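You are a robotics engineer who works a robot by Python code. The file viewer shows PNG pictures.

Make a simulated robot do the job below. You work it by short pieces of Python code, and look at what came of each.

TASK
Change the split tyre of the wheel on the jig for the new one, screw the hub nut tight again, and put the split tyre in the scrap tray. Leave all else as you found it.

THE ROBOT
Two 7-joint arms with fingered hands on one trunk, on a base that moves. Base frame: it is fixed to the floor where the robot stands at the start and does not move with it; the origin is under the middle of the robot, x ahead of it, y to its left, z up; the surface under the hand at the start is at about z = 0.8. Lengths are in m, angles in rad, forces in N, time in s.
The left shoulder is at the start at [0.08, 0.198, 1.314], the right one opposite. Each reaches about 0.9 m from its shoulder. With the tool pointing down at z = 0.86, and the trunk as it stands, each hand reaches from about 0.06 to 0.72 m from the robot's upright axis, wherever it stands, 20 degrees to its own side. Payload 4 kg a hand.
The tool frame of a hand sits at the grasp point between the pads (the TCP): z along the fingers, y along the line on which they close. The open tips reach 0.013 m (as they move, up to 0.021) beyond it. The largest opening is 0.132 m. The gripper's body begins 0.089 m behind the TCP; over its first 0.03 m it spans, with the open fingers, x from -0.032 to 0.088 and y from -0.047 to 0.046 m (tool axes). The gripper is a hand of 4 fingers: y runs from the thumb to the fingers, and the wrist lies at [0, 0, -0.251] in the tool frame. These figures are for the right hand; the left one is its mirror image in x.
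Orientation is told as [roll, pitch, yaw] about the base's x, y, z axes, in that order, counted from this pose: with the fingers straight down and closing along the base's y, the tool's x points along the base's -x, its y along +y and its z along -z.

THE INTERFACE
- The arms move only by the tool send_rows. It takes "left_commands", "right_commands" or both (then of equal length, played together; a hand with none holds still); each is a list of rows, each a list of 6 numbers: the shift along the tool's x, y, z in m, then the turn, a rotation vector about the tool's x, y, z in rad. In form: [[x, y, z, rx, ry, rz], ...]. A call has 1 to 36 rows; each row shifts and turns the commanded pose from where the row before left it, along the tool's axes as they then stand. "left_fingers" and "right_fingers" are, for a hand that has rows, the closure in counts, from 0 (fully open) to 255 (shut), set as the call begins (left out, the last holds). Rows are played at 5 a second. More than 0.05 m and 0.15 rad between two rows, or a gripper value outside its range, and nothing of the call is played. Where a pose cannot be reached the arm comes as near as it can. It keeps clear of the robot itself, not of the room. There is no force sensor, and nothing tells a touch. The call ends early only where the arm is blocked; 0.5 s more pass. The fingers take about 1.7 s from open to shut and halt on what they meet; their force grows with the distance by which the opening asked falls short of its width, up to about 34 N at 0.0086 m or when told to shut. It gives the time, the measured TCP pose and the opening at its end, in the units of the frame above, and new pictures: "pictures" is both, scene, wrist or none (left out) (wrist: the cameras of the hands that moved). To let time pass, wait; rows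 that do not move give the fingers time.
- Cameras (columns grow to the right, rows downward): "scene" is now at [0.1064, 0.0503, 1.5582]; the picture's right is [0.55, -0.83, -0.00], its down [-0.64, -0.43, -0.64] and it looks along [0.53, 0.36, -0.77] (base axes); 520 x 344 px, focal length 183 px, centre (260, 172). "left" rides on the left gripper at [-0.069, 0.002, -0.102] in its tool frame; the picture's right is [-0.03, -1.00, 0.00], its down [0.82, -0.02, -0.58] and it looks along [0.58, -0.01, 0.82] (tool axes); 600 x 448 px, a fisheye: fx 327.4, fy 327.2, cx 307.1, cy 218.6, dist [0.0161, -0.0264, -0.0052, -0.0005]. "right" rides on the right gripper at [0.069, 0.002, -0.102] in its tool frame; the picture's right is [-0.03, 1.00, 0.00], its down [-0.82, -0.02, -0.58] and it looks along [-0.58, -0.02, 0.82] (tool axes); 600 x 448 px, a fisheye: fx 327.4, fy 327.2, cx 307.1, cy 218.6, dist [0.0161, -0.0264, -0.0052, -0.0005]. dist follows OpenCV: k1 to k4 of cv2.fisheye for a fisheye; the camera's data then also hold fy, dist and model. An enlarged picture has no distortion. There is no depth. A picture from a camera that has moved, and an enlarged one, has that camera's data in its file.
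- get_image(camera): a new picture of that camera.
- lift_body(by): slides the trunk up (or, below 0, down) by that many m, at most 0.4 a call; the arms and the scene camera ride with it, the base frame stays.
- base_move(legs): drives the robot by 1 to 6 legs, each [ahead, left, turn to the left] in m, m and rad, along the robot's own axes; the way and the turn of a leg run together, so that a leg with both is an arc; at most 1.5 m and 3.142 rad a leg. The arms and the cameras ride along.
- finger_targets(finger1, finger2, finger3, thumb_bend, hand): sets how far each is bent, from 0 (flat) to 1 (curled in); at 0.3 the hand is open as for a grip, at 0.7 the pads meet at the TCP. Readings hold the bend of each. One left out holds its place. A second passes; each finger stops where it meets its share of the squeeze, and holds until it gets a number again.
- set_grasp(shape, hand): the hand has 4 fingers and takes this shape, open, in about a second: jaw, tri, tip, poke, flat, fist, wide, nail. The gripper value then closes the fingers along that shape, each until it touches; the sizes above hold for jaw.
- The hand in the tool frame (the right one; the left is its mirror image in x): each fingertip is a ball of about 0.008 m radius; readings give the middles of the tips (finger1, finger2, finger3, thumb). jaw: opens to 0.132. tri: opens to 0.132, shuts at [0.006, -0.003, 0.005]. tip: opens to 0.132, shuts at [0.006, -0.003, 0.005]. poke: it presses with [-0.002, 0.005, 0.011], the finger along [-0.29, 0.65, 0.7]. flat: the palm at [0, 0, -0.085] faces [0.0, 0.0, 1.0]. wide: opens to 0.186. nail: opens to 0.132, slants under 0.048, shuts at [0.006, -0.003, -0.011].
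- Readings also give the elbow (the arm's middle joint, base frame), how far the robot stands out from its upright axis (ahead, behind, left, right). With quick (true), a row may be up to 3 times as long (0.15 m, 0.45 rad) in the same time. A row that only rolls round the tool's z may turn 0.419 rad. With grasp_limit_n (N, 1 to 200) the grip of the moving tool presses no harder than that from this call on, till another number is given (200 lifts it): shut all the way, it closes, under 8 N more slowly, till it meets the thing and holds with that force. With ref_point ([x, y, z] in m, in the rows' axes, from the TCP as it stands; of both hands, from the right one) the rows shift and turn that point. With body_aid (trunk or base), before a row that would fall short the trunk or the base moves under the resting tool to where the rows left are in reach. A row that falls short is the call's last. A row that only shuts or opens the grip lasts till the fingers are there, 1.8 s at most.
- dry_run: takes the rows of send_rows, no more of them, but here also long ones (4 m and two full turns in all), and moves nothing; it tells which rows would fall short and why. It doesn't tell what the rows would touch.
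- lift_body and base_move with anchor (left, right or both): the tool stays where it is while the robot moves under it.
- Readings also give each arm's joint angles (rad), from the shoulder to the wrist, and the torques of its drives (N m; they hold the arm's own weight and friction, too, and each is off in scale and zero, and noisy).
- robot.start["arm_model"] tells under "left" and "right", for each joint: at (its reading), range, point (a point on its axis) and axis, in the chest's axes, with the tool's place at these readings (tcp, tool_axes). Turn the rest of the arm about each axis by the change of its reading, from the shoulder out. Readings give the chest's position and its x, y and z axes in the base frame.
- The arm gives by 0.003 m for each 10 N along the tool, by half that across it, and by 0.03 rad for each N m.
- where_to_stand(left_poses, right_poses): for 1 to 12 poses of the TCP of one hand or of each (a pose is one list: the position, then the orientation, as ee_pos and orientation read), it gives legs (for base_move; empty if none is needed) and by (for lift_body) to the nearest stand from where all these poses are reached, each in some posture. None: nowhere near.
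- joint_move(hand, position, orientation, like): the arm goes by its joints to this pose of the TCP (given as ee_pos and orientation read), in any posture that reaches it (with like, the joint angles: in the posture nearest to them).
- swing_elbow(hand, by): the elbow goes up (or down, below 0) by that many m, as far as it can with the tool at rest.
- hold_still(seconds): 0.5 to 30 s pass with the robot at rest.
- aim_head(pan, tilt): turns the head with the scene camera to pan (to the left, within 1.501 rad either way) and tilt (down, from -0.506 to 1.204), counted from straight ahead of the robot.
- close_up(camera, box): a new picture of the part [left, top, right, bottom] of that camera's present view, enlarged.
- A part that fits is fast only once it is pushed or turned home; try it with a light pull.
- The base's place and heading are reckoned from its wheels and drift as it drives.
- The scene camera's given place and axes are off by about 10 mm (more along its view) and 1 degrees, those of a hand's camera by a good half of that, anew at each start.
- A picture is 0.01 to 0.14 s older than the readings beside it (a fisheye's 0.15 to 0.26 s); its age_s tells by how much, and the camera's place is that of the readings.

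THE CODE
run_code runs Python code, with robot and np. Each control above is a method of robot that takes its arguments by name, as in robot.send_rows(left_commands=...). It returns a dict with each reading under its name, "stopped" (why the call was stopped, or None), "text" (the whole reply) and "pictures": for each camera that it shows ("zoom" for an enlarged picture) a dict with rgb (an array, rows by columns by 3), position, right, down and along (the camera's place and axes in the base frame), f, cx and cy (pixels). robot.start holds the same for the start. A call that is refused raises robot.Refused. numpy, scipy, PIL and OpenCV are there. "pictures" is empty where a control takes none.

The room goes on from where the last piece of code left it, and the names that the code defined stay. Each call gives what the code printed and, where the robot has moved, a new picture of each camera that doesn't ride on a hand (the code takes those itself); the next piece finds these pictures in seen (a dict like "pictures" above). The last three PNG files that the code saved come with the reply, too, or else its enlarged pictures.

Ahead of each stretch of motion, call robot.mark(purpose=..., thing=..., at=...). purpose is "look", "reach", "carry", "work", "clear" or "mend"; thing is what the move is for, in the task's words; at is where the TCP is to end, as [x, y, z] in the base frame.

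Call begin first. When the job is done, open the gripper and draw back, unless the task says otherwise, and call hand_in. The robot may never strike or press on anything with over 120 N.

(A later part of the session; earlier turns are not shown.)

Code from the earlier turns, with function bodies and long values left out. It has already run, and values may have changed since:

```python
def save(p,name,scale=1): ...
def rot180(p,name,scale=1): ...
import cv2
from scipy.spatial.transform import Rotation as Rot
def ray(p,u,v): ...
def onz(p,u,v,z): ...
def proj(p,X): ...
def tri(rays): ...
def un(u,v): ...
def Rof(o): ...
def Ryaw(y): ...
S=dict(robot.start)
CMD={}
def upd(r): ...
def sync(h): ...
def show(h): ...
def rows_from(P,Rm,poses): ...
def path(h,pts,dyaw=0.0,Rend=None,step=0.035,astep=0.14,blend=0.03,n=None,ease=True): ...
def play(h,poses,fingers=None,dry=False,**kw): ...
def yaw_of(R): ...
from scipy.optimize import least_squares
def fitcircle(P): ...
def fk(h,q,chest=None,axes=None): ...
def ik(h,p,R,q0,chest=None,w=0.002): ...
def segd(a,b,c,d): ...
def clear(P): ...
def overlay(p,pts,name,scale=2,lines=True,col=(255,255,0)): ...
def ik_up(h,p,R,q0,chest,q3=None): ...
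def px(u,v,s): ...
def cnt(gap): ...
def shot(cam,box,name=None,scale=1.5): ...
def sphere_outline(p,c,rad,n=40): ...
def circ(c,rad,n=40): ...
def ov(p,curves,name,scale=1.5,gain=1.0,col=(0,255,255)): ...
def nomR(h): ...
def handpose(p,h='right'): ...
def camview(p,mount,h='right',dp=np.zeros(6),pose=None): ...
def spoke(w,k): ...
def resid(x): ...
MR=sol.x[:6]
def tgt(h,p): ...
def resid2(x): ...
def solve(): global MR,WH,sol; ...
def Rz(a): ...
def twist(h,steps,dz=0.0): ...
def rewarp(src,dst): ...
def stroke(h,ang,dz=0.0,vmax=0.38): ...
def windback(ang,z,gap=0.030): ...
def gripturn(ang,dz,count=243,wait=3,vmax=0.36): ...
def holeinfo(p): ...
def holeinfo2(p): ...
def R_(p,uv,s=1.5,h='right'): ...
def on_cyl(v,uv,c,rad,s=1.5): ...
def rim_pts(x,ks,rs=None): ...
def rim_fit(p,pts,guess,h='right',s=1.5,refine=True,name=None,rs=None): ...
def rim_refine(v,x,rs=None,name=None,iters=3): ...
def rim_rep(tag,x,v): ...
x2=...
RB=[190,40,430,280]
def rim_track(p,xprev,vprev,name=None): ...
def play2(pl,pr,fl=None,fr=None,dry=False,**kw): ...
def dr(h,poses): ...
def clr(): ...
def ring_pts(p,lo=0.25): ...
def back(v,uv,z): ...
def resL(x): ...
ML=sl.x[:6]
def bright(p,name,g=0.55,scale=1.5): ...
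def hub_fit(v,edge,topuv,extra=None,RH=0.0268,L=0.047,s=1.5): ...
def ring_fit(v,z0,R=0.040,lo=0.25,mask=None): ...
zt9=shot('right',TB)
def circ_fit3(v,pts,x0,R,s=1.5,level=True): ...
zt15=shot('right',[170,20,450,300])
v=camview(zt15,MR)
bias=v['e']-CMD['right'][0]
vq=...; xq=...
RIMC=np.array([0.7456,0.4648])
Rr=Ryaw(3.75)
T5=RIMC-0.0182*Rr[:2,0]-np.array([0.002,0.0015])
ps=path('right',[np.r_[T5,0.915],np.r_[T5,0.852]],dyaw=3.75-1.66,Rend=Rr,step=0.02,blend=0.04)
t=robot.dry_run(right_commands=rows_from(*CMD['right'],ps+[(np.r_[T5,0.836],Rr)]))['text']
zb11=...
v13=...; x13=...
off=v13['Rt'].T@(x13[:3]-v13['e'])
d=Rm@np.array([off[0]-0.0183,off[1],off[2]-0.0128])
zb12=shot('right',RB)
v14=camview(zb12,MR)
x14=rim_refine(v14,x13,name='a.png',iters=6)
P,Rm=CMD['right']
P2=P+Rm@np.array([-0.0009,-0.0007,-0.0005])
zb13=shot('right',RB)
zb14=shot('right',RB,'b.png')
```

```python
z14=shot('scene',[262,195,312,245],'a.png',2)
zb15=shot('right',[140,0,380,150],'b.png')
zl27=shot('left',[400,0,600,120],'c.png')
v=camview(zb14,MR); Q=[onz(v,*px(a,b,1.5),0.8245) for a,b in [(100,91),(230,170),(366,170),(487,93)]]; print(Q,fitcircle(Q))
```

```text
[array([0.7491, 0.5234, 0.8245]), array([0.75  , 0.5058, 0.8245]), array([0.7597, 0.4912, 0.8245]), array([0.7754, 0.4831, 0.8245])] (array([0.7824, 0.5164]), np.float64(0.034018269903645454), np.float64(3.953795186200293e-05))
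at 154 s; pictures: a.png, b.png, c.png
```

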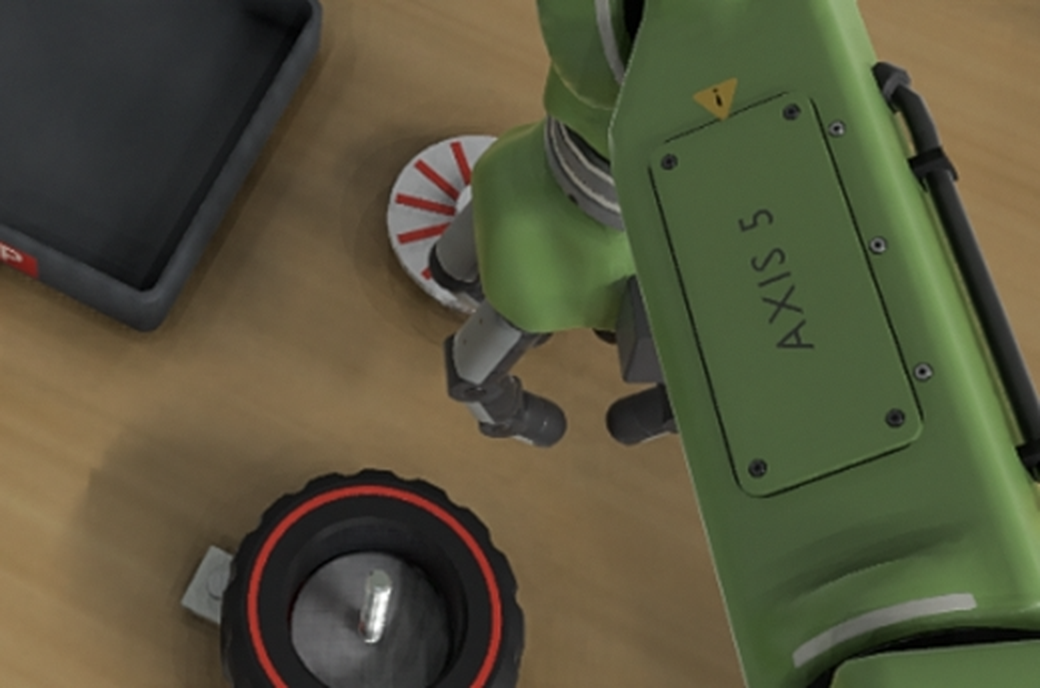

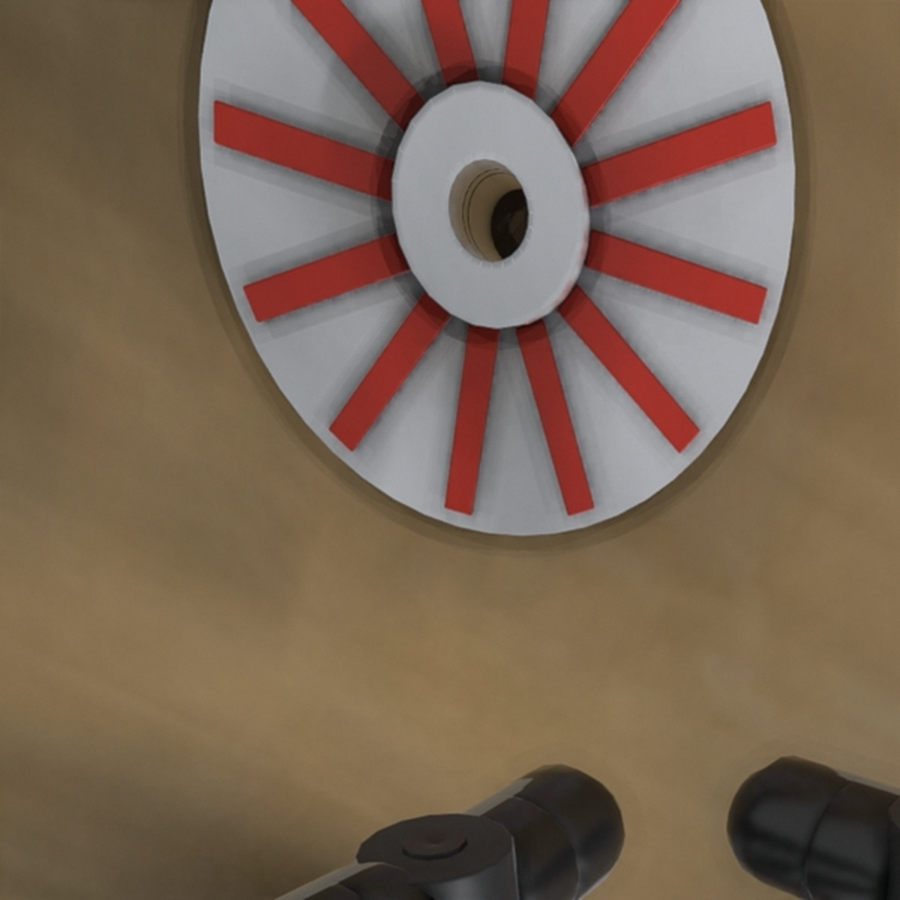

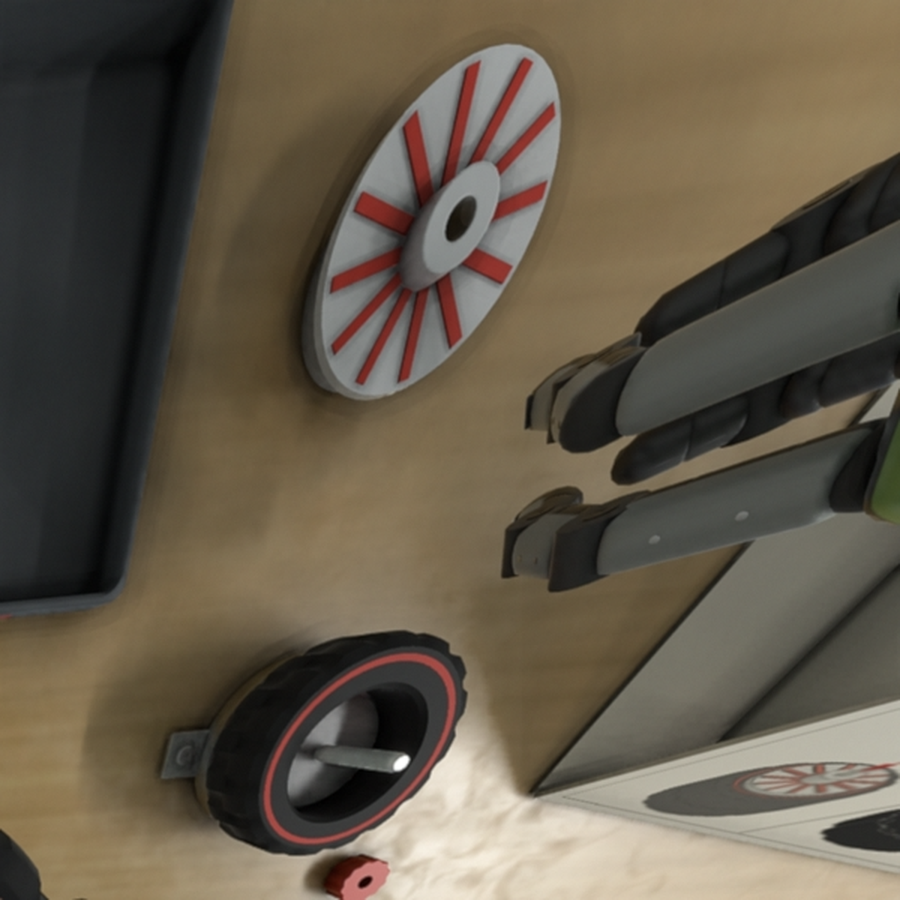

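```python
RIMC=np.array([0.7824,0.5164])
robot.mark(purpose='mend',thing='outer rim',at=[0.782,0.516,0.85])
e0={h:np.array(S[h+'_ee_pos']) for h in ('left','right')}
r=upd(robot.base_move(legs=[[0.06,0.035,0]])); print(r['stopped'],S['robot x, y, heading']); show('right'); show('left')
sync('left'); sync('right'); Rr=Ryaw(3.75)
ps=path('right',[np.r_[RIMC,0.866],np.r_[RIMC,0.852]],Rend=Rr,step=0.01,blend=0.01)
t=robot.dry_run(right_commands=rows_from(*CMD['right'],ps+[(np.r_[RIMC,0.826],Rr)]))['text']; print(t)
if t.startswith('every'):
    play('right',ps,fingers=cnt(0.088)); show('right')
    zb16=shot('right',[160,50,460,330],'a.png')
```

```text
None [0.3011, 0.3697, 0.007]
right t 155.7 stop None pos [0.7919, 0.4926, 0.8702] ori [0.005, -0.007, -2.535] gap 0.0127
   q [-0.663, 0.372, 0.581, 0.475, 2.615, 1.714, -2.026] tau [1.05, 21.91, 6.73, 4.04, -0.22, 0.17, 0.45] bend [0.66, 0.66, 0.66, 0.66]
   tips [[0.0182, 0.0136, 0.0051], [-0.0187, 0.0148, 0.005], [-0.0177, -0.0135, 0.0058], [0.0183, -0.014, 0.0046]] elbow [0.5541, 0.3061, 1.2039] chest [0.3102, 0.3719, 1.4277]
left t 155.7 stop None pos [0.6419, 0.7665, 1.0375] ori [-0.001, 0.009, 0.005] gap 0.0856
   q [0.644, -0.595, 1.26, 1.396, 1.829, 2.873, 2.756] tau [1.81, 5.26, 12.28, 6.92, -0.19, 0.04, -0.17] bend [0.44, 0.45, 0.43, 0.45]
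   tips [[-0.0182, 0.0502, 0.0058], [0.018, 0.0486, 0.0061], [0.0188, -0.0521, 0.0049], [-0.0177, -0.0524, 0.0065]] elbow [0.4117, 0.5884, 1.1785] chest [0.3102, 0.3719, 1.4277]
every row is in reach
right fingertips at the last pose, as now bent (base frame): [[0.803, 0.513, 0.823], [0.774, 0.492, 0.823], [0.757, 0.516, 0.823], [0.787, 0.536, 0.823]]
right t 158.2 stop None pos [0.7803, 0.5151, 0.854] ori [-0.005, 0.006, -2.539] gap 0.0863
   q [-0.707, 0.473, 0.449, 0.435, 2.665, 1.611, -1.941] tau [1.99, 23.62, 6.53, 4.15, -0.16, -0.01, 0.52] bend [0.43, 0.43, 0.44, 0.44]
   tips [[0.0189, 0.052, 0.0058], [-0.0178, 0.052, 0.0051], [-0.018, -0.0511, 0.0058], [0.0186, -0.0516, 0.0058]] elbow [0.5582, 0.3211, 1.2029] chest [0.3032, 0.3675, 1.4293]
at 158 s; pictures: scene, a.png
```

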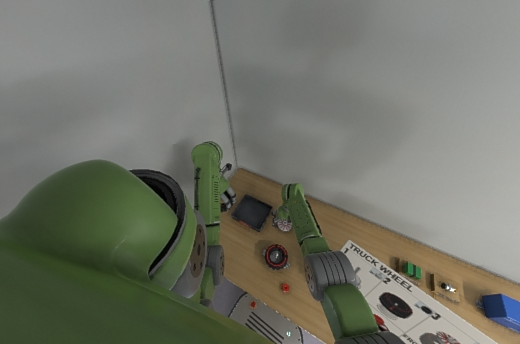

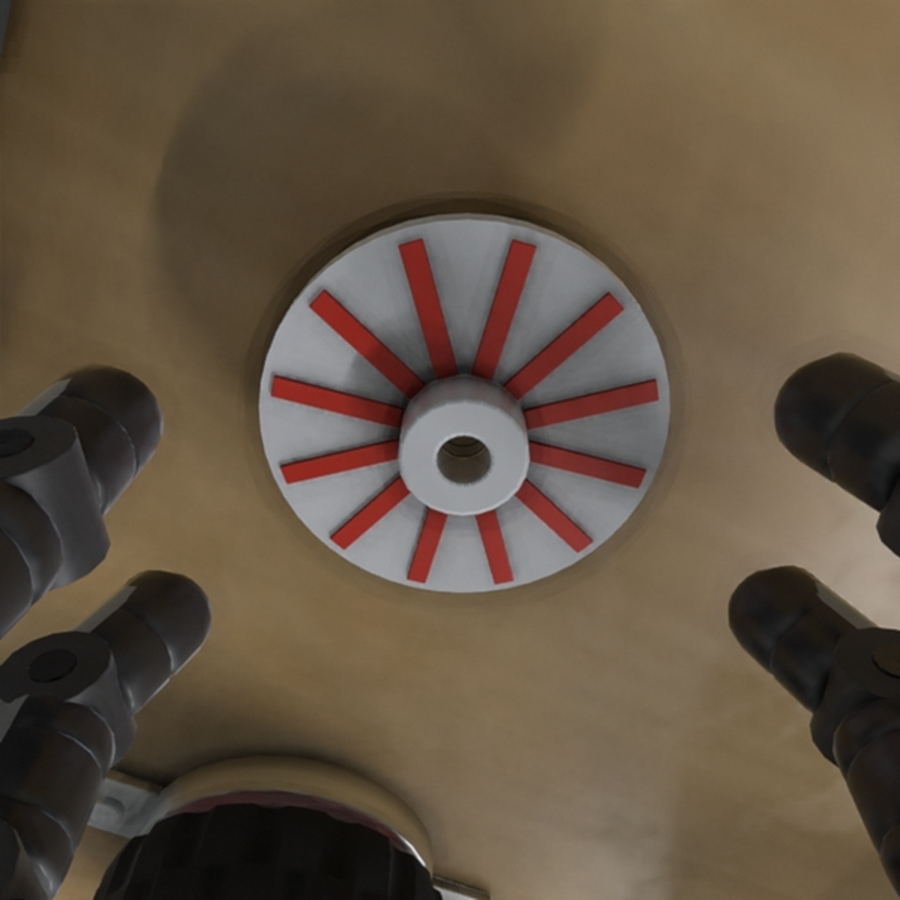

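```python
x16,v16=rim_fit(zb16,[(412,243),(524,243),(617,299),(657,390),(642,478),(586,547),(504,581),(416,580),(337,543),(283,473),(273,386),(317,298)],[0,0,0.8245]); rim_rep('zb16',x16,v16)
CMD['right']=(v16['e'].copy(),v16['Rt'].copy())
G=np.r_[x16[:2],x16[2]-0.002+0.0053]; print(G); assert np.linalg.norm(G-CMD['right'][0])<0.035
robot.mark(purpose='reach',thing='outer rim',at=[float(a) for a in G])
play('right',path('right',[G],Rend=Ryaw(3.75),step=0.009)); show('right')
FB=[160,70,460,350]
zb17=shot('right',FB); v17=camview(zb17,MR); x17=rim_refine(v17,x16,name='a.png',iters=6); rim_rep('zb17',x17,v17)
```

```text
zb16 centre [0.7831 0.5176 0.8239] axis lean(deg) [-0.1488 -0.2751] ph 18.0 | in tool [ 0.0029 -0.0002  0.0296] [ 0.0612 -0.1278] hand [0.7807 0.5155 0.8535]
[0.7831 0.5176 0.8272]
right t 159.7 stop None pos [0.7826, 0.5178, 0.8275] ori [0.007, 0.001, -2.527] gap 0.0863
   q [-0.71, 0.621, 0.257, 0.363, 2.712, 1.47, -1.888] tau [1.37, 23.59, 6.69, 3.72, -0.08, -0.17, 0.51] bend [0.43, 0.43, 0.44, 0.44]
   tips [[0.0189, 0.052, 0.0058], [-0.0178, 0.052, 0.0051], [-0.018, -0.0511, 0.0058], [0.0186, -0.0516, 0.0058]] elbow [0.5723, 0.3328, 1.2142] chest [0.3033, 0.3675, 1.4293]
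zb17 centre [0.7822 0.5175 0.8242] axis lean(deg) [-0.1724 -0.1996] ph 18.1 | in tool [-0.0005 -0.0003  0.0032] [-0.2361  0.3867] hand [0.7828 0.5176 0.8274]
at 160 s; pictures: scene, a.png
```

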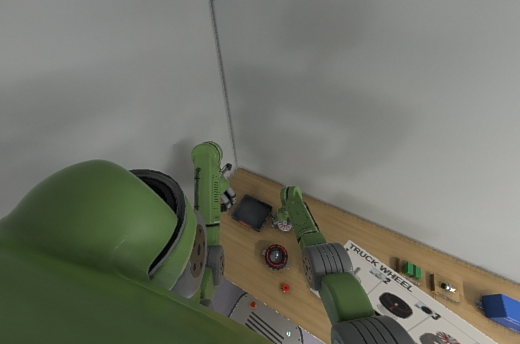

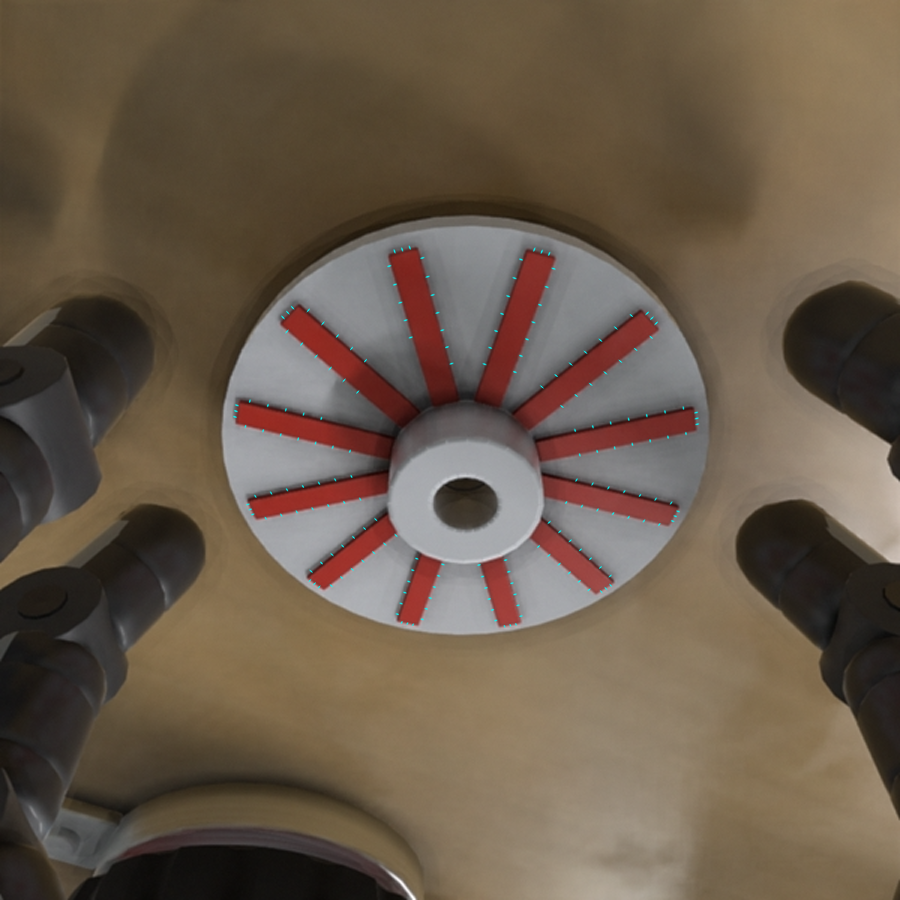

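```python
P,Rm=CMD['right']
play('right',[(P,Rm)]*6,fingers=cnt(0.045),grasp_limit_n=7); show('right')
zb18=shot('right',FB); v18=camview(zb18,MR); x18=rim_refine(v18,x17,name='a.png',iters=6); rim_rep('zb18',x18,v18)
```

```text
right t 162.2 stop None pos [0.7826, 0.5179, 0.8274] ori [0.007, 0.002, -2.527] gap 0.0568
   q [-0.71, 0.621, 0.257, 0.363, 2.712, 1.47, -1.888] tau [1.53, 23.93, 6.66, 3.53, -0.26, -0.06, 0.5] bend [0.54, 0.54, 0.53, 0.52]
   tips [[0.0181, 0.0352, 0.0049], [-0.0182, 0.0349, 0.0042], [-0.0185, -0.0362, 0.0046], [0.0192, -0.0371, 0.0045]] elbow [0.5723, 0.3328, 1.2142] chest [0.3035, 0.3677, 1.4293]
zb18 centre [0.7823 0.5184 0.8249] axis lean(deg) [-0.2754  0.0468] ph 18.1 | in tool [-0.0001 -0.0009  0.0024] [-0.1445  0.1305] hand [0.7828 0.5177 0.8273]
at 162 s; pictures: scene, a.png
```

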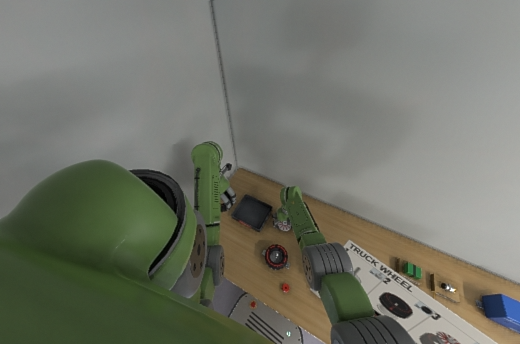

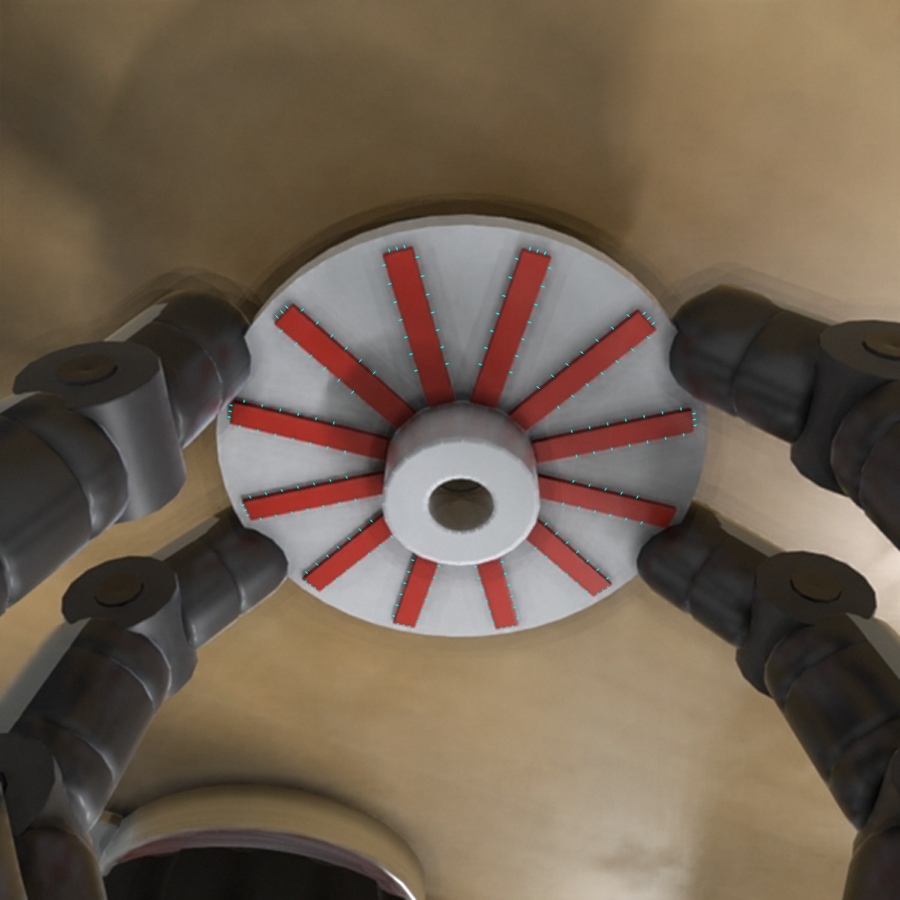

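```python
robot.mark(purpose='carry',thing='outer rim',at=[0.778,0.515,0.857])
play('right',[(P+[-0.1*z,-0.05*z,z],Rm) for z in (0.002,0.007,0.015,0.024,0.030)]); show('right')
zb19=shot('right',FB); x19,v19=rim_track(zb19,x18,v18,'a.png'); rim_rep('zb19',x19,v19)
```

```text
right t 163.7 stop None pos [0.7787, 0.5151, 0.8571] ori [0.007, 0.002, -2.527] gap 0.0567
   q [-0.712, 0.463, 0.468, 0.44, 2.648, 1.632, -1.953] tau [2.05, 22.81, 6.91, 4.55, -0.18, -0.16, 0.58] bend [0.54, 0.54, 0.53, 0.52]
   tips [[0.0181, 0.0352, 0.0049], [-0.0182, 0.0349, 0.0042], [-0.0185, -0.0362, 0.0046], [0.0192, -0.0371, 0.0045]] elbow [0.5539, 0.3224, 1.2075] chest [0.3033, 0.3676, 1.4293]
zb19 centre [0.7786 0.5157 0.8555] axis lean(deg) [-0.3375  0.0528] ph 18.1 | in tool [-0.0001 -0.0009  0.0024] [-0.1391  0.1095] hand [0.7792 0.5149 0.8579]
at 164 s; pictures: scene, a.png
```

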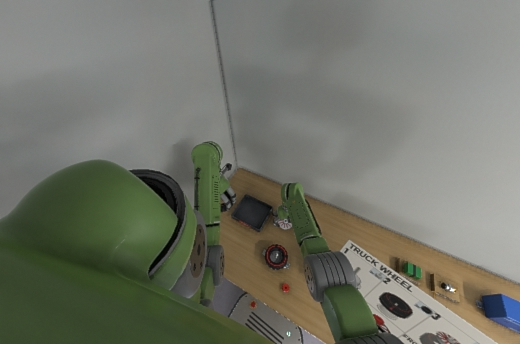

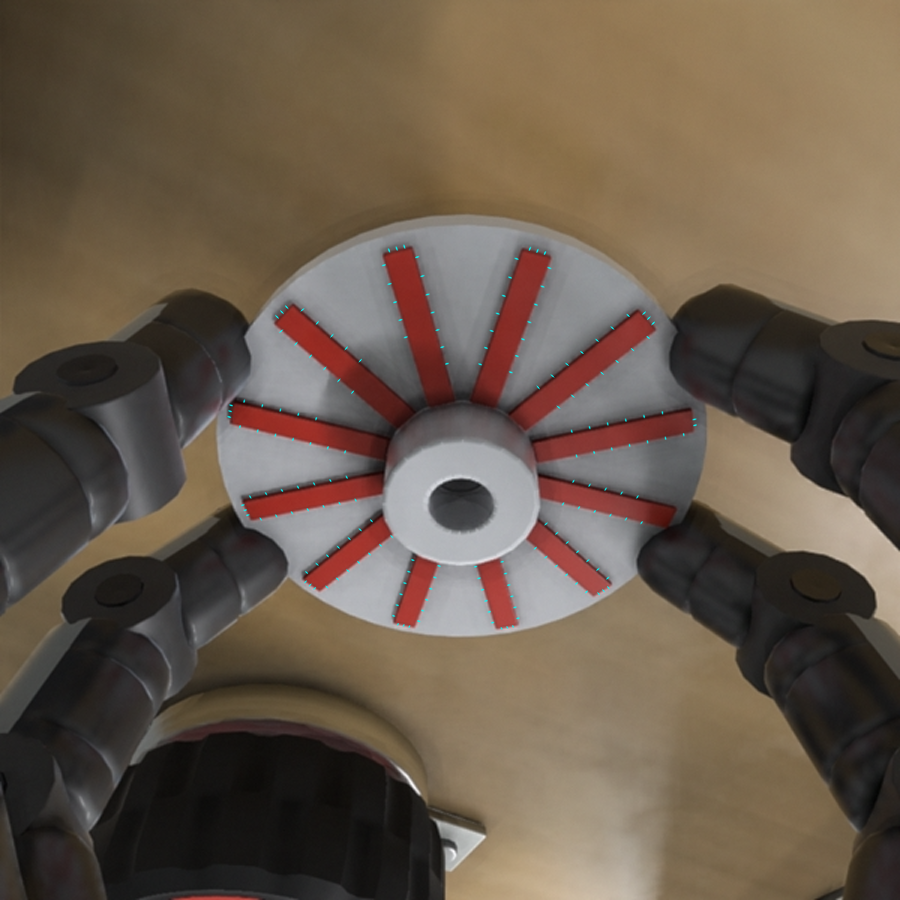

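```python
def ring_near(v,c0,z,R=0.040,tol=0.0035,lo=0.2,excl=None):
    uv=ring_pts(v,lo)
    if excl is not None: uv=uv[~excl(uv)]
    c=np.array(c0,float)
    for it in range(4):
        Q=back(v,uv,z); k=abs(np.linalg.norm(Q[:,:2]-c,axis=1)-R)<tol; Qk=Q[k]
        b=((np.arctan2(Qk[:,1]-c[1],Qk[:,0]-c[0])+np.pi)/(2*np.pi)*60).astype(int)%60; ub=[i for i in np.unique(b) if (b==i).sum()>12]
        s=least_squares(lambda c:np.array([np.linalg.norm(Qk[b==i,:2]-c,axis=1).mean()-R for i in ub])*1e3,c,loss='soft_l1',f_scale=0.15,x_scale=1e-3); c=s.x
    return c,len(ub),np.round(np.sqrt(np.mean(s.fun**2)),2),np.round(np.mean(s.fun),2)
v=camview(zt15,MR); cR=ring_near(v,[0.6215,0.472],0.859); print(cR,onz(v,*px(454,553,1.5),0.8847))
rr=robot.get_image(camera='left')['pictures']['left']; u=proj(rr,[0.621,0.472,0.86])[0]; print(u)
LV=[500,int(u[1]-50),600,int(u[1]+50)]
zl28=shot('left',LV); bright(zl28,'b.png',0.7); vL=camview(zl28,ML,'left'); print(ring_near(vL,[0.6215,0.472],0.859,tol=0.006,lo=0.12))
robot.mark(purpose='carry',thing='outer rim',at=[0.622,0.472,0.918])
P,Rm=CMD['right']; T6=np.array([0.6222,0.4722])-(Rm@np.array([-0.0001,-0.0009,0]))[:2]
ps=path('right',[[0.755,0.508,0.93],np.r_[T6,0.932],np.r_[T6,0.918]],Rend=Ryaw(3.75)@Rot.from_rotvec([0,0,0]).as_matrix(),step=0.02,blend=0.03)
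play('right',ps); show('right')
zb20=shot('right',FB); x20,v20=rim_track(zb20,x19,v19,'a.png'); rim_rep('zb20',x20,v20)
zl29=shot('left',LV); bright(zl29,'c.png',0.7)
```

```text
(array([0.6213, 0.4712]), 60, np.float64(0.06), np.float64(0.04)) [0.6216 0.4715 0.8847]
[564.1497 144.4047]
(array([0.6209, 0.4737]), 60, np.float64(0.13), np.float64(-0.01))
right t 166.8 stop None pos [0.6202, 0.4683, 0.9185] ori [0.007, -0.001, -2.527] gap 0.0567
   q [-0.895, -0.379, 1.084, 1.0, 2.414, 2.11, -2.004] tau [1.83, 11.6, 7.02, 4.51, -0.04, -0.02, 0.35] bend [0.53, 0.54, 0.53, 0.52]
   tips [[0.0181, 0.0353, 0.0043], [-0.0182, 0.0349, 0.0042], [-0.0185, -0.0362, 0.0046], [0.0177, -0.037, 0.0052]] elbow [0.4281, 0.228, 1.1658] chest [0.3026, 0.3677, 1.4258]
zb20 centre [0.6205 0.4694 0.916 ] axis lean(deg) [0.3751 0.2733] ph 18.4 | in tool [-0.0001 -0.0008  0.0026] [0.3096 0.3147] hand [0.621  0.4689 0.9186]
at 167 s; pictures: scene, b.png, a.png, c.png
```

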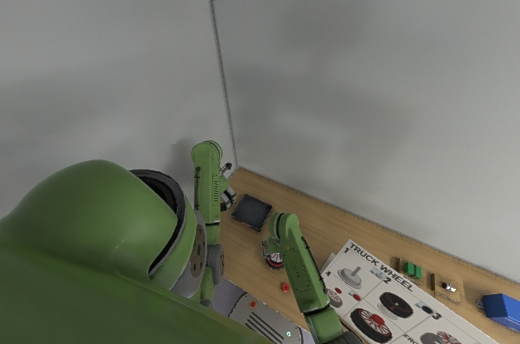

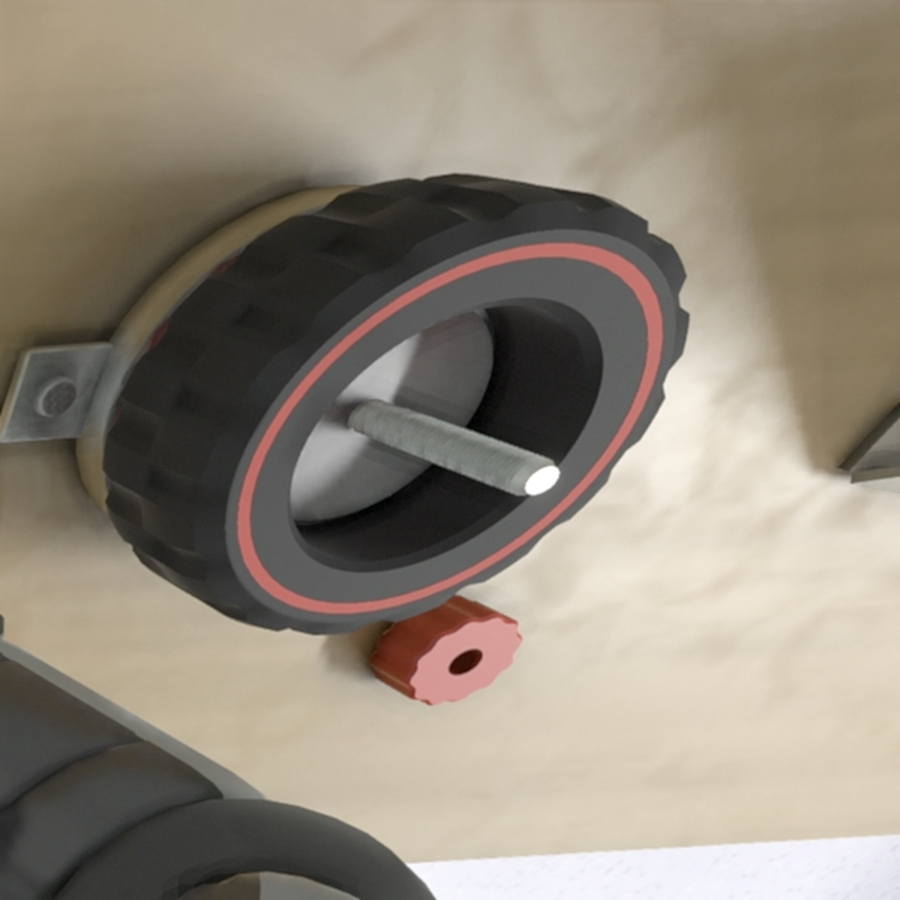

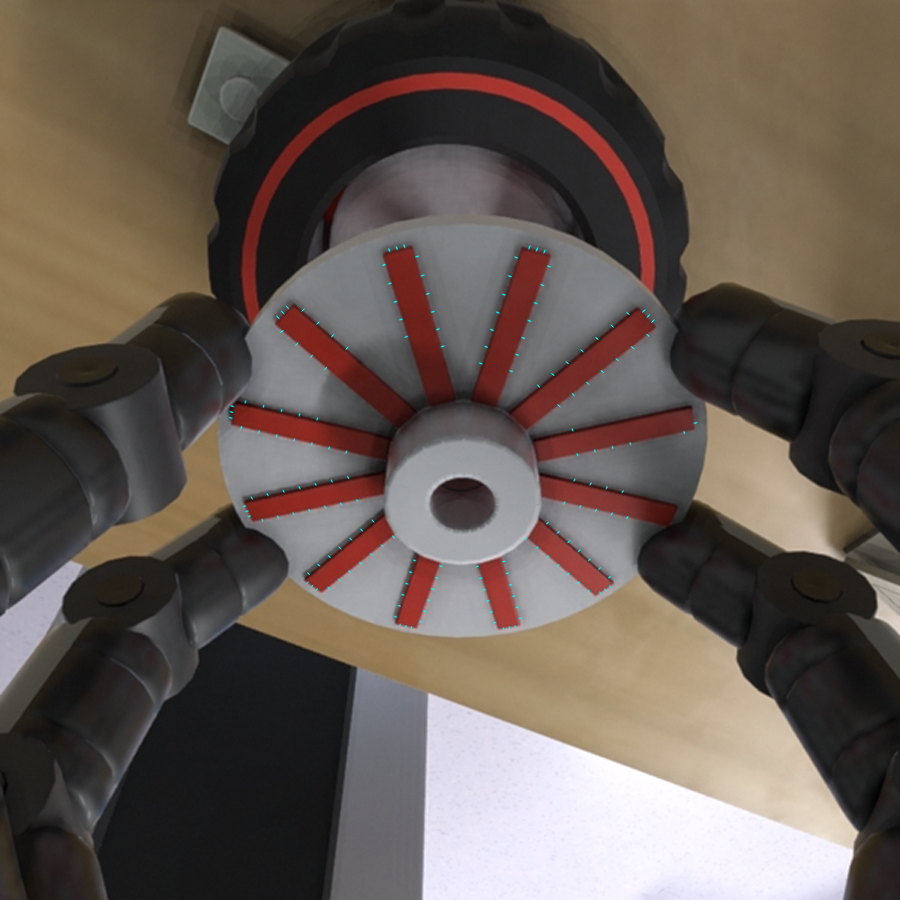

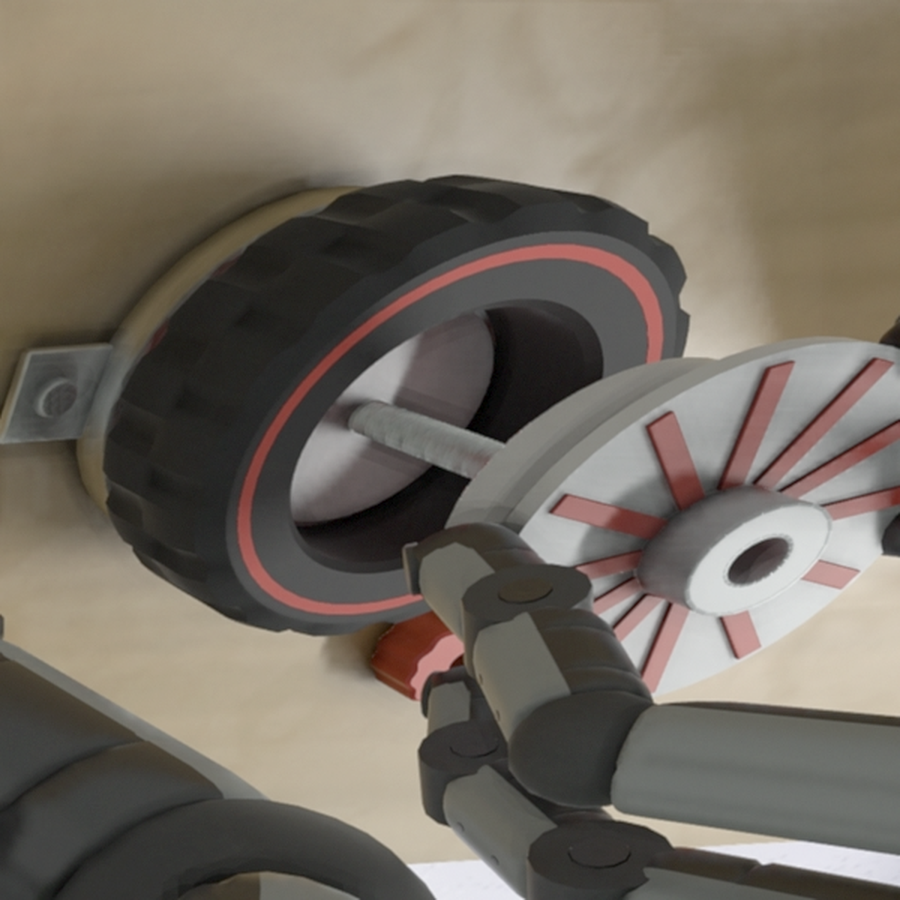

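```python
zb21=shot('right',[170,40,450,230]); v21=camview(zb21,MR)
cR=ring_near(v21,[0.6215,0.472],0.859,tol=0.003,excl=lambda uv: proj(v21,x20[:3])[0,1]-0 < uv[:,1]-0+0*uv[:,0]); print('ring R',cR)
for z in (0.858,0.860): print(z,ring_near(v21,[0.6215,0.472],z,tol=0.003))
vL8=camview(zl28,ML,'left'); c8=ring_near(vL8,[0.6215,0.472],0.859,tol=0.006,lo=0.12)[0]
v15=camview(zt15,MR); c15=ring_near(v15,[0.6215,0.472],0.859)[0]
o1,d1=ray(v15,*px(454,553,1.5)); o2,d2=ray(vL8,*px(541,480,1.5))
st,e_=tri([(o1-np.r_[c15,0.859],d1),(o2-np.r_[c8,0.859],d2)]); print('stud top rel ring',st,e_)
# rim relative to the ring: boss hole and spokes seen from both sides
vL9=camview(zl29,ML,'left'); c9=ring_near(vL9,c8,0.859,tol=0.003,lo=0.12); print(c9)
o1,d1=ray(v20,*px(463,503,1.5)); o2,d2=ray(vL9,*px(759,561,1.5))
bh,e_=tri([(o1-np.r_[cR[0],0.859],d1),(o2-np.r_[c9[0],0.859],d2)]); print('boss hole rel ring',bh,e_)
print('rim rel ring, right cam only',x20[:3]-np.r_[cR[0],0.859])
print('earlier seated rim vs hand at contact', x2[:3])
```

```text
ring R (array([0.6213, 0.4728]), 41, np.float64(0.72), np.float64(0.19))
0.858 (array([0.6212, 0.4728]), 41, np.float64(0.78), np.float64(0.16))
0.86 (array([0.6214, 0.4729]), 42, np.float64(0.77), np.float64(0.14))
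stud top rel ring [0.0003 0.0003 0.0256] [np.float64(2.3708668750340807e-05), np.float64(2.3708668750358632e-05)]
(array([0.621 , 0.4735]), 48, np.float64(0.18), np.float64(0.02))
boss hole rel ring [-0.0005 -0.0033  0.0667] [np.float64(1.702031226896812e-05), np.float64(1.7020312268953974e-05)]
rim rel ring, right cam only [-0.0009 -0.0034  0.057 ]
earlier seated rim vs hand at contact [0.6215 0.4718 0.8621]
at 167 s; pictures: 292_zoom.png
```

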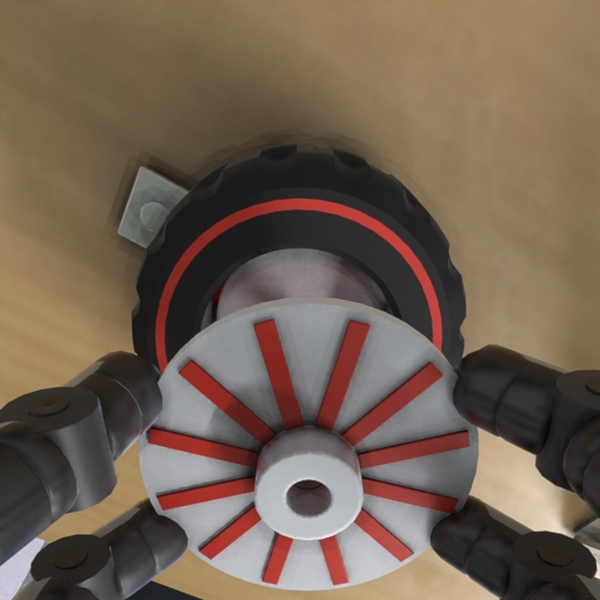

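```python
P,Rm=CMD['right']; d=np.array([0.0011,0.0037,-0.0055])
play('right',[(P+d*f,Rm) for f in (0.35,0.75,1.0)]); show('right')
def rimcheck(xp,vp,name='a.png'):
    p=shot('right',[160,50,460,350]); x,v=rim_track(p,xp,vp,name)
    uvr=proj(v,circ(x[:3],0.0375,60)).astype(np.float32)
    ins=lambda uv: np.array([cv2.pointPolygonTest(uvr,(float(a),float(b)),False)>=0 for a,b in uv])
    c=ring_near(v,[0.6213,0.4728],0.859,tol=0.003,excl=ins); n=Rot.from_rotvec([x[3],x[4],0]).as_matrix()[:,2]
    print('rim',x[:3],'lean',np.degrees(n[:2]),'in tool',v['Rt'].T@(x[:3]-v['e']),'ring',c,'bottom rel stud (mm)',1e3*((x[:3]-0.0225*n)-np.r_[c[0]+0.0003,0.8846]))
    return x,v
x22,v22=rimcheck(x20,v20)
zl30=shot('left',LV); bright(zl30,'c.png',0.7)
```

```text
right t 167.9 stop None pos [0.6228, 0.4745, 0.9133] ori [0.007, -0.001, -2.527] gap 0.0567
   q [-0.897, -0.351, 1.059, 0.983, 2.426, 2.089, -1.991] tau [1.57, 11.21, 6.86, 5.3, -0.13, -0.19, 0.59] bend [0.53, 0.54, 0.53, 0.52]
   tips [[0.0181, 0.0353, 0.0043], [-0.0182, 0.0349, 0.0042], [-0.0185, -0.0362, 0.0046], [0.0177, -0.037, 0.0052]] elbow [0.4327, 0.2299, 1.1638] chest [0.3023, 0.3676, 1.4258]
rim [0.6227 0.4748 0.9099] lean [0.3173 0.135 ] in tool [-0.0002 -0.0008  0.0026] ring (array([0.6217, 0.4743]), 28, np.float64(0.12), np.float64(0.03)) bottom rel stud (mm) [0.5829 0.1115 2.8283]
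at 168 s; pictures: scene, a.png, c.png
```

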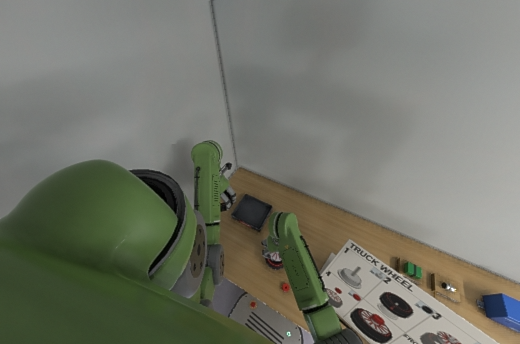

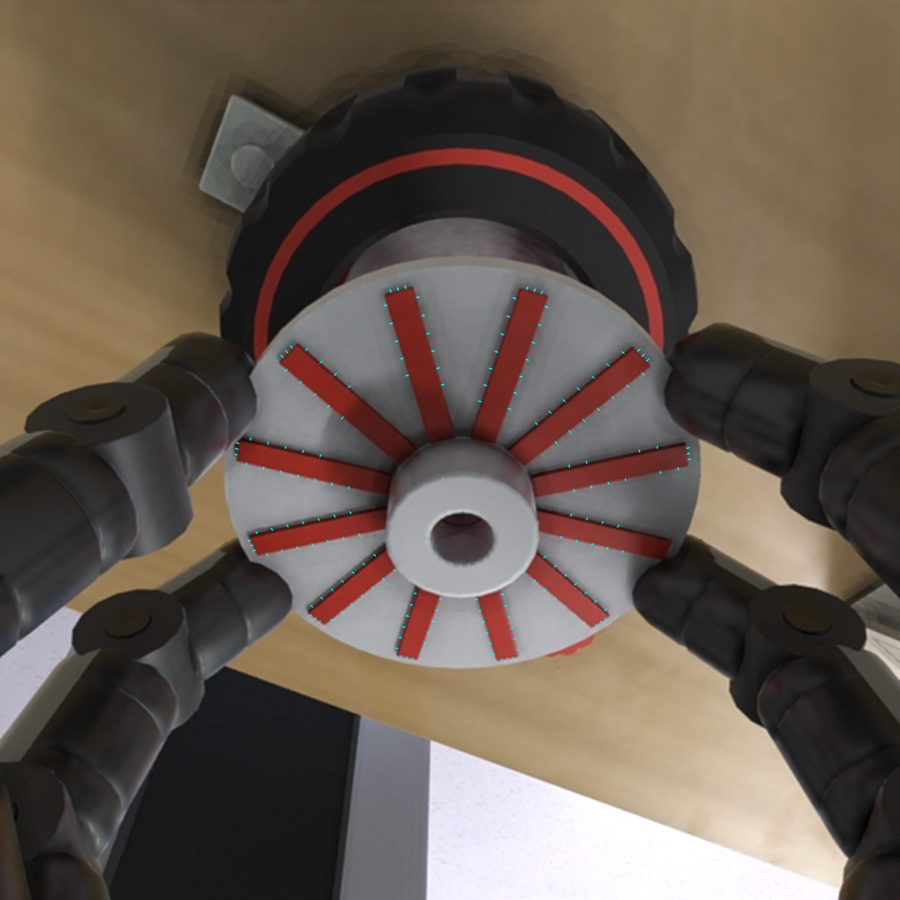

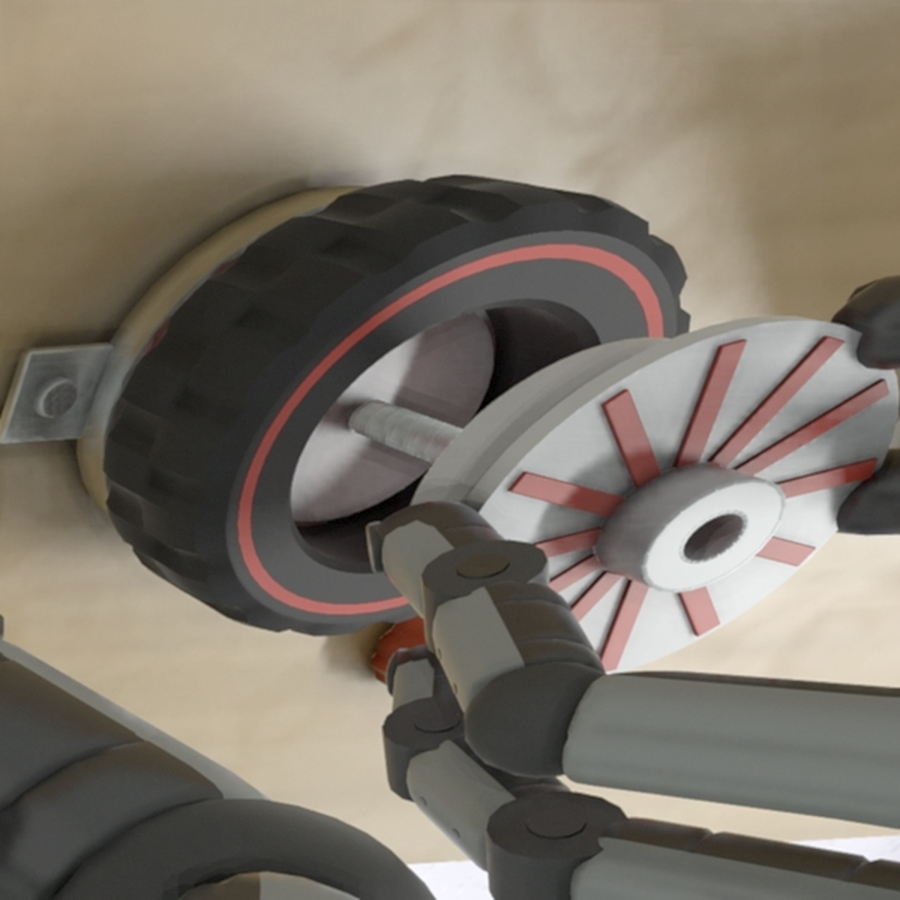

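```python
P,Rm=CMD['right']; P=P+[-0.0005,-0.0001,0]
play('right',[(P+[0,0,-z],Rm) for z in (0.001,0.0025,0.004,0.006,0.008)]); show('right')
x23,v23=rimcheck(x22,v22)
zl31=shot('left',LV); bright(zl31,'c.png',0.7)
```

```text
right t 169.4 stop None pos [0.6233, 0.4715, 0.9061] ori [0.007, -0.001, -2.527] gap 0.0569
   q [-0.897, -0.347, 1.04, 0.981, 2.44, 2.066, -1.977] tau [1.87, 11.21, 7.15, 4.66, -0.23, 0.03, 0.61] bend [0.53, 0.54, 0.53, 0.52]
   tips [[0.0181, 0.0353, 0.0043], [-0.0182, 0.0349, 0.0042], [-0.0185, -0.0362, 0.0046], [0.0177, -0.037, 0.0052]] elbow [0.4304, 0.2322, 1.1629] chest [0.3023, 0.3675, 1.4258]
rim [0.6227 0.4725 0.9036] lean [0.3442 0.1445] in tool [-0.0002 -0.0007  0.0026] ring (array([0.6221, 0.4727]), 28, np.float64(0.16), np.float64(0.06)) bottom rel stud (mm) [ 0.1943 -0.575  -3.4581]
at 169 s; pictures: scene, a.png, c.png
```

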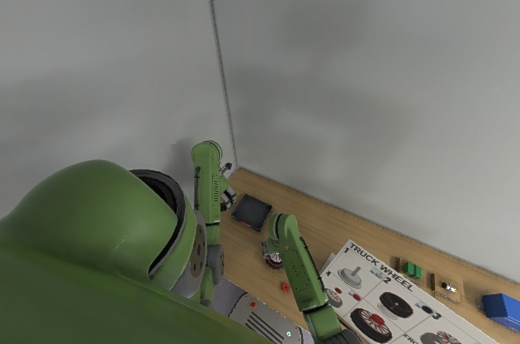

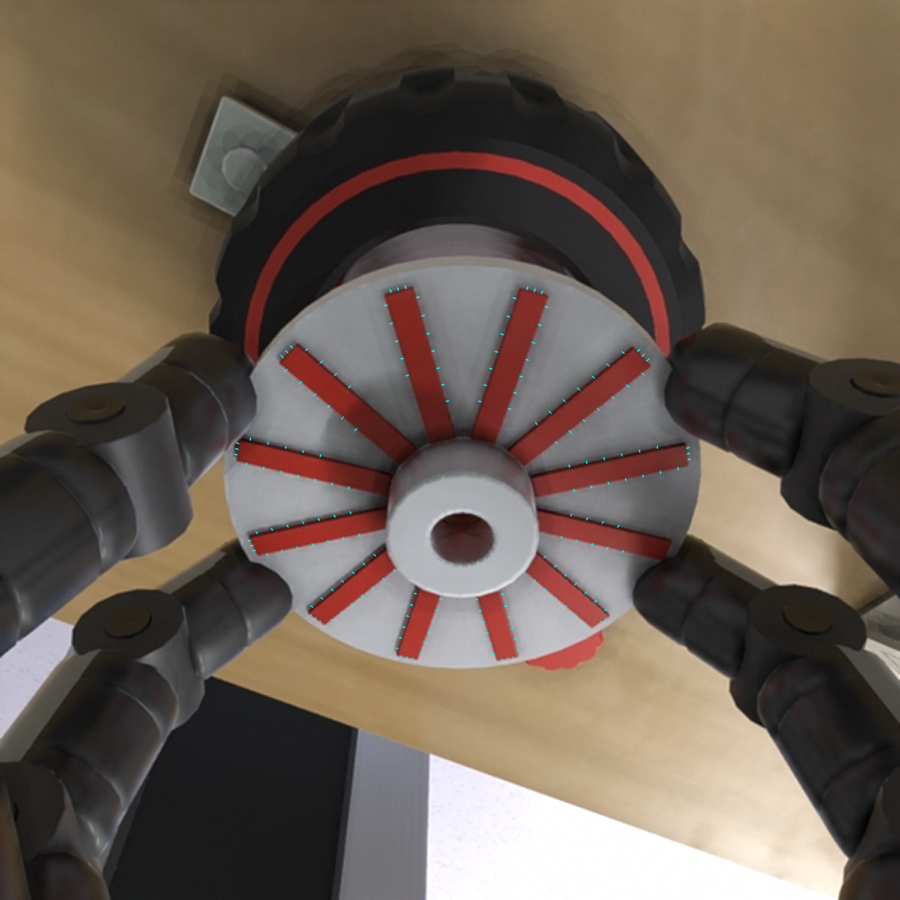

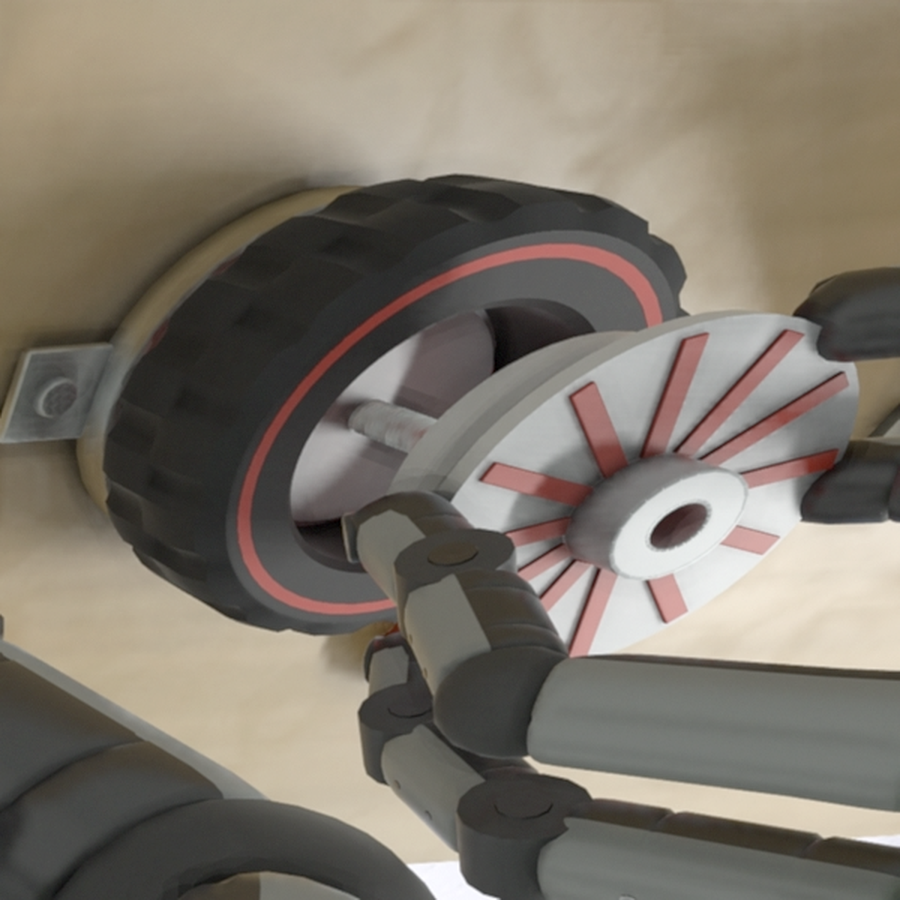

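```python
P,Rm=CMD['right']; P=P+[-0.0001,0.0003,0]
robot.mark(purpose='carry',thing='outer rim',at=[0.622,0.473,0.871])
play('right',[(P+[0,0,-z],Rm) for z in (0.003,0.008,0.013,0.018,0.021,0.024)]); show('right')
x24,v24=rimcheck(x23,v23)
off=v24['Rt'].T@(x24[:3]-v24['e'])
if abs(off[2]-0.0026)<0.0008 and abs(S['right_ee_pos'][2]-(P[2]-0.024))<0.003:
    dz=0.8705-(P[2]-0.024+0.0008); P=CMD['right'][0]; print(dz)
    play('right',[(P+[0,0,dz*f],Rm) for f in (0.25,0.55,0.85,1.0)]); show('right')
    x25,v25=rimcheck(x24,v24,'b.png')
zl32=shot('left',LV); bright(zl32,'c.png',0.7)
```

```text
right t 171.1 stop None pos [0.6227, 0.4725, 0.8824] ori [0.007, -0.001, -2.527] gap 0.0567
   q [-0.897, -0.312, 0.967, 0.963, 2.485, 1.981, -1.932] tau [1.77, 11.43, 6.64, 4.28, -0.2, -0.34, 0.54] bend [0.53, 0.54, 0.53, 0.52]
   tips [[0.0181, 0.0353, 0.0043], [-0.0182, 0.0349, 0.0042], [-0.0185, -0.0362, 0.0046], [0.0177, -0.037, 0.0052]] elbow [0.4324, 0.2346, 1.1561] chest [0.3021, 0.3674, 1.4258]
rim [0.6227 0.4737 0.8792] lean [0.3541 0.2193] in tool [-0.0002 -0.0007  0.0026] ring (array([0.6222, 0.4734]), 21, np.float64(0.02), np.float64(0.0)) bottom rel stud (mm) [  0.0859  -0.1087 -27.8595]
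-0.010800000000000032
right t 172.4 stop None pos [0.6219, 0.4735, 0.8725] ori [0.005, 0.001, -2.529] gap 0.0567
   q [-0.899, -0.297, 0.941, 0.955, 2.503, 1.95, -1.913] tau [1.44, 11.22, 5.33, 3.81, 0.01, -0.36, 0.48] bend [0.53, 0.54, 0.53, 0.52]
   tips [[0.0181, 0.0353, 0.0043], [-0.0182, 0.0349, 0.0042], [-0.0185, -0.0362, 0.0046], [0.0177, -0.037, 0.0052]] elbow [0.4325, 0.2325, 1.1517] chest [0.3016, 0.3675, 1.426]
rim [0.622  0.4744 0.8698] lean [0.3154 0.0397] in tool [-0.0002 -0.0006  0.0025] ring (array([0.6222, 0.4739]), 20, np.float64(0.15), np.float64(0.05)) bottom rel stud (mm) [ -0.564    0.1116 -37.2511]
at 172 s; pictures: scene, a.png, b.png, c.png
```

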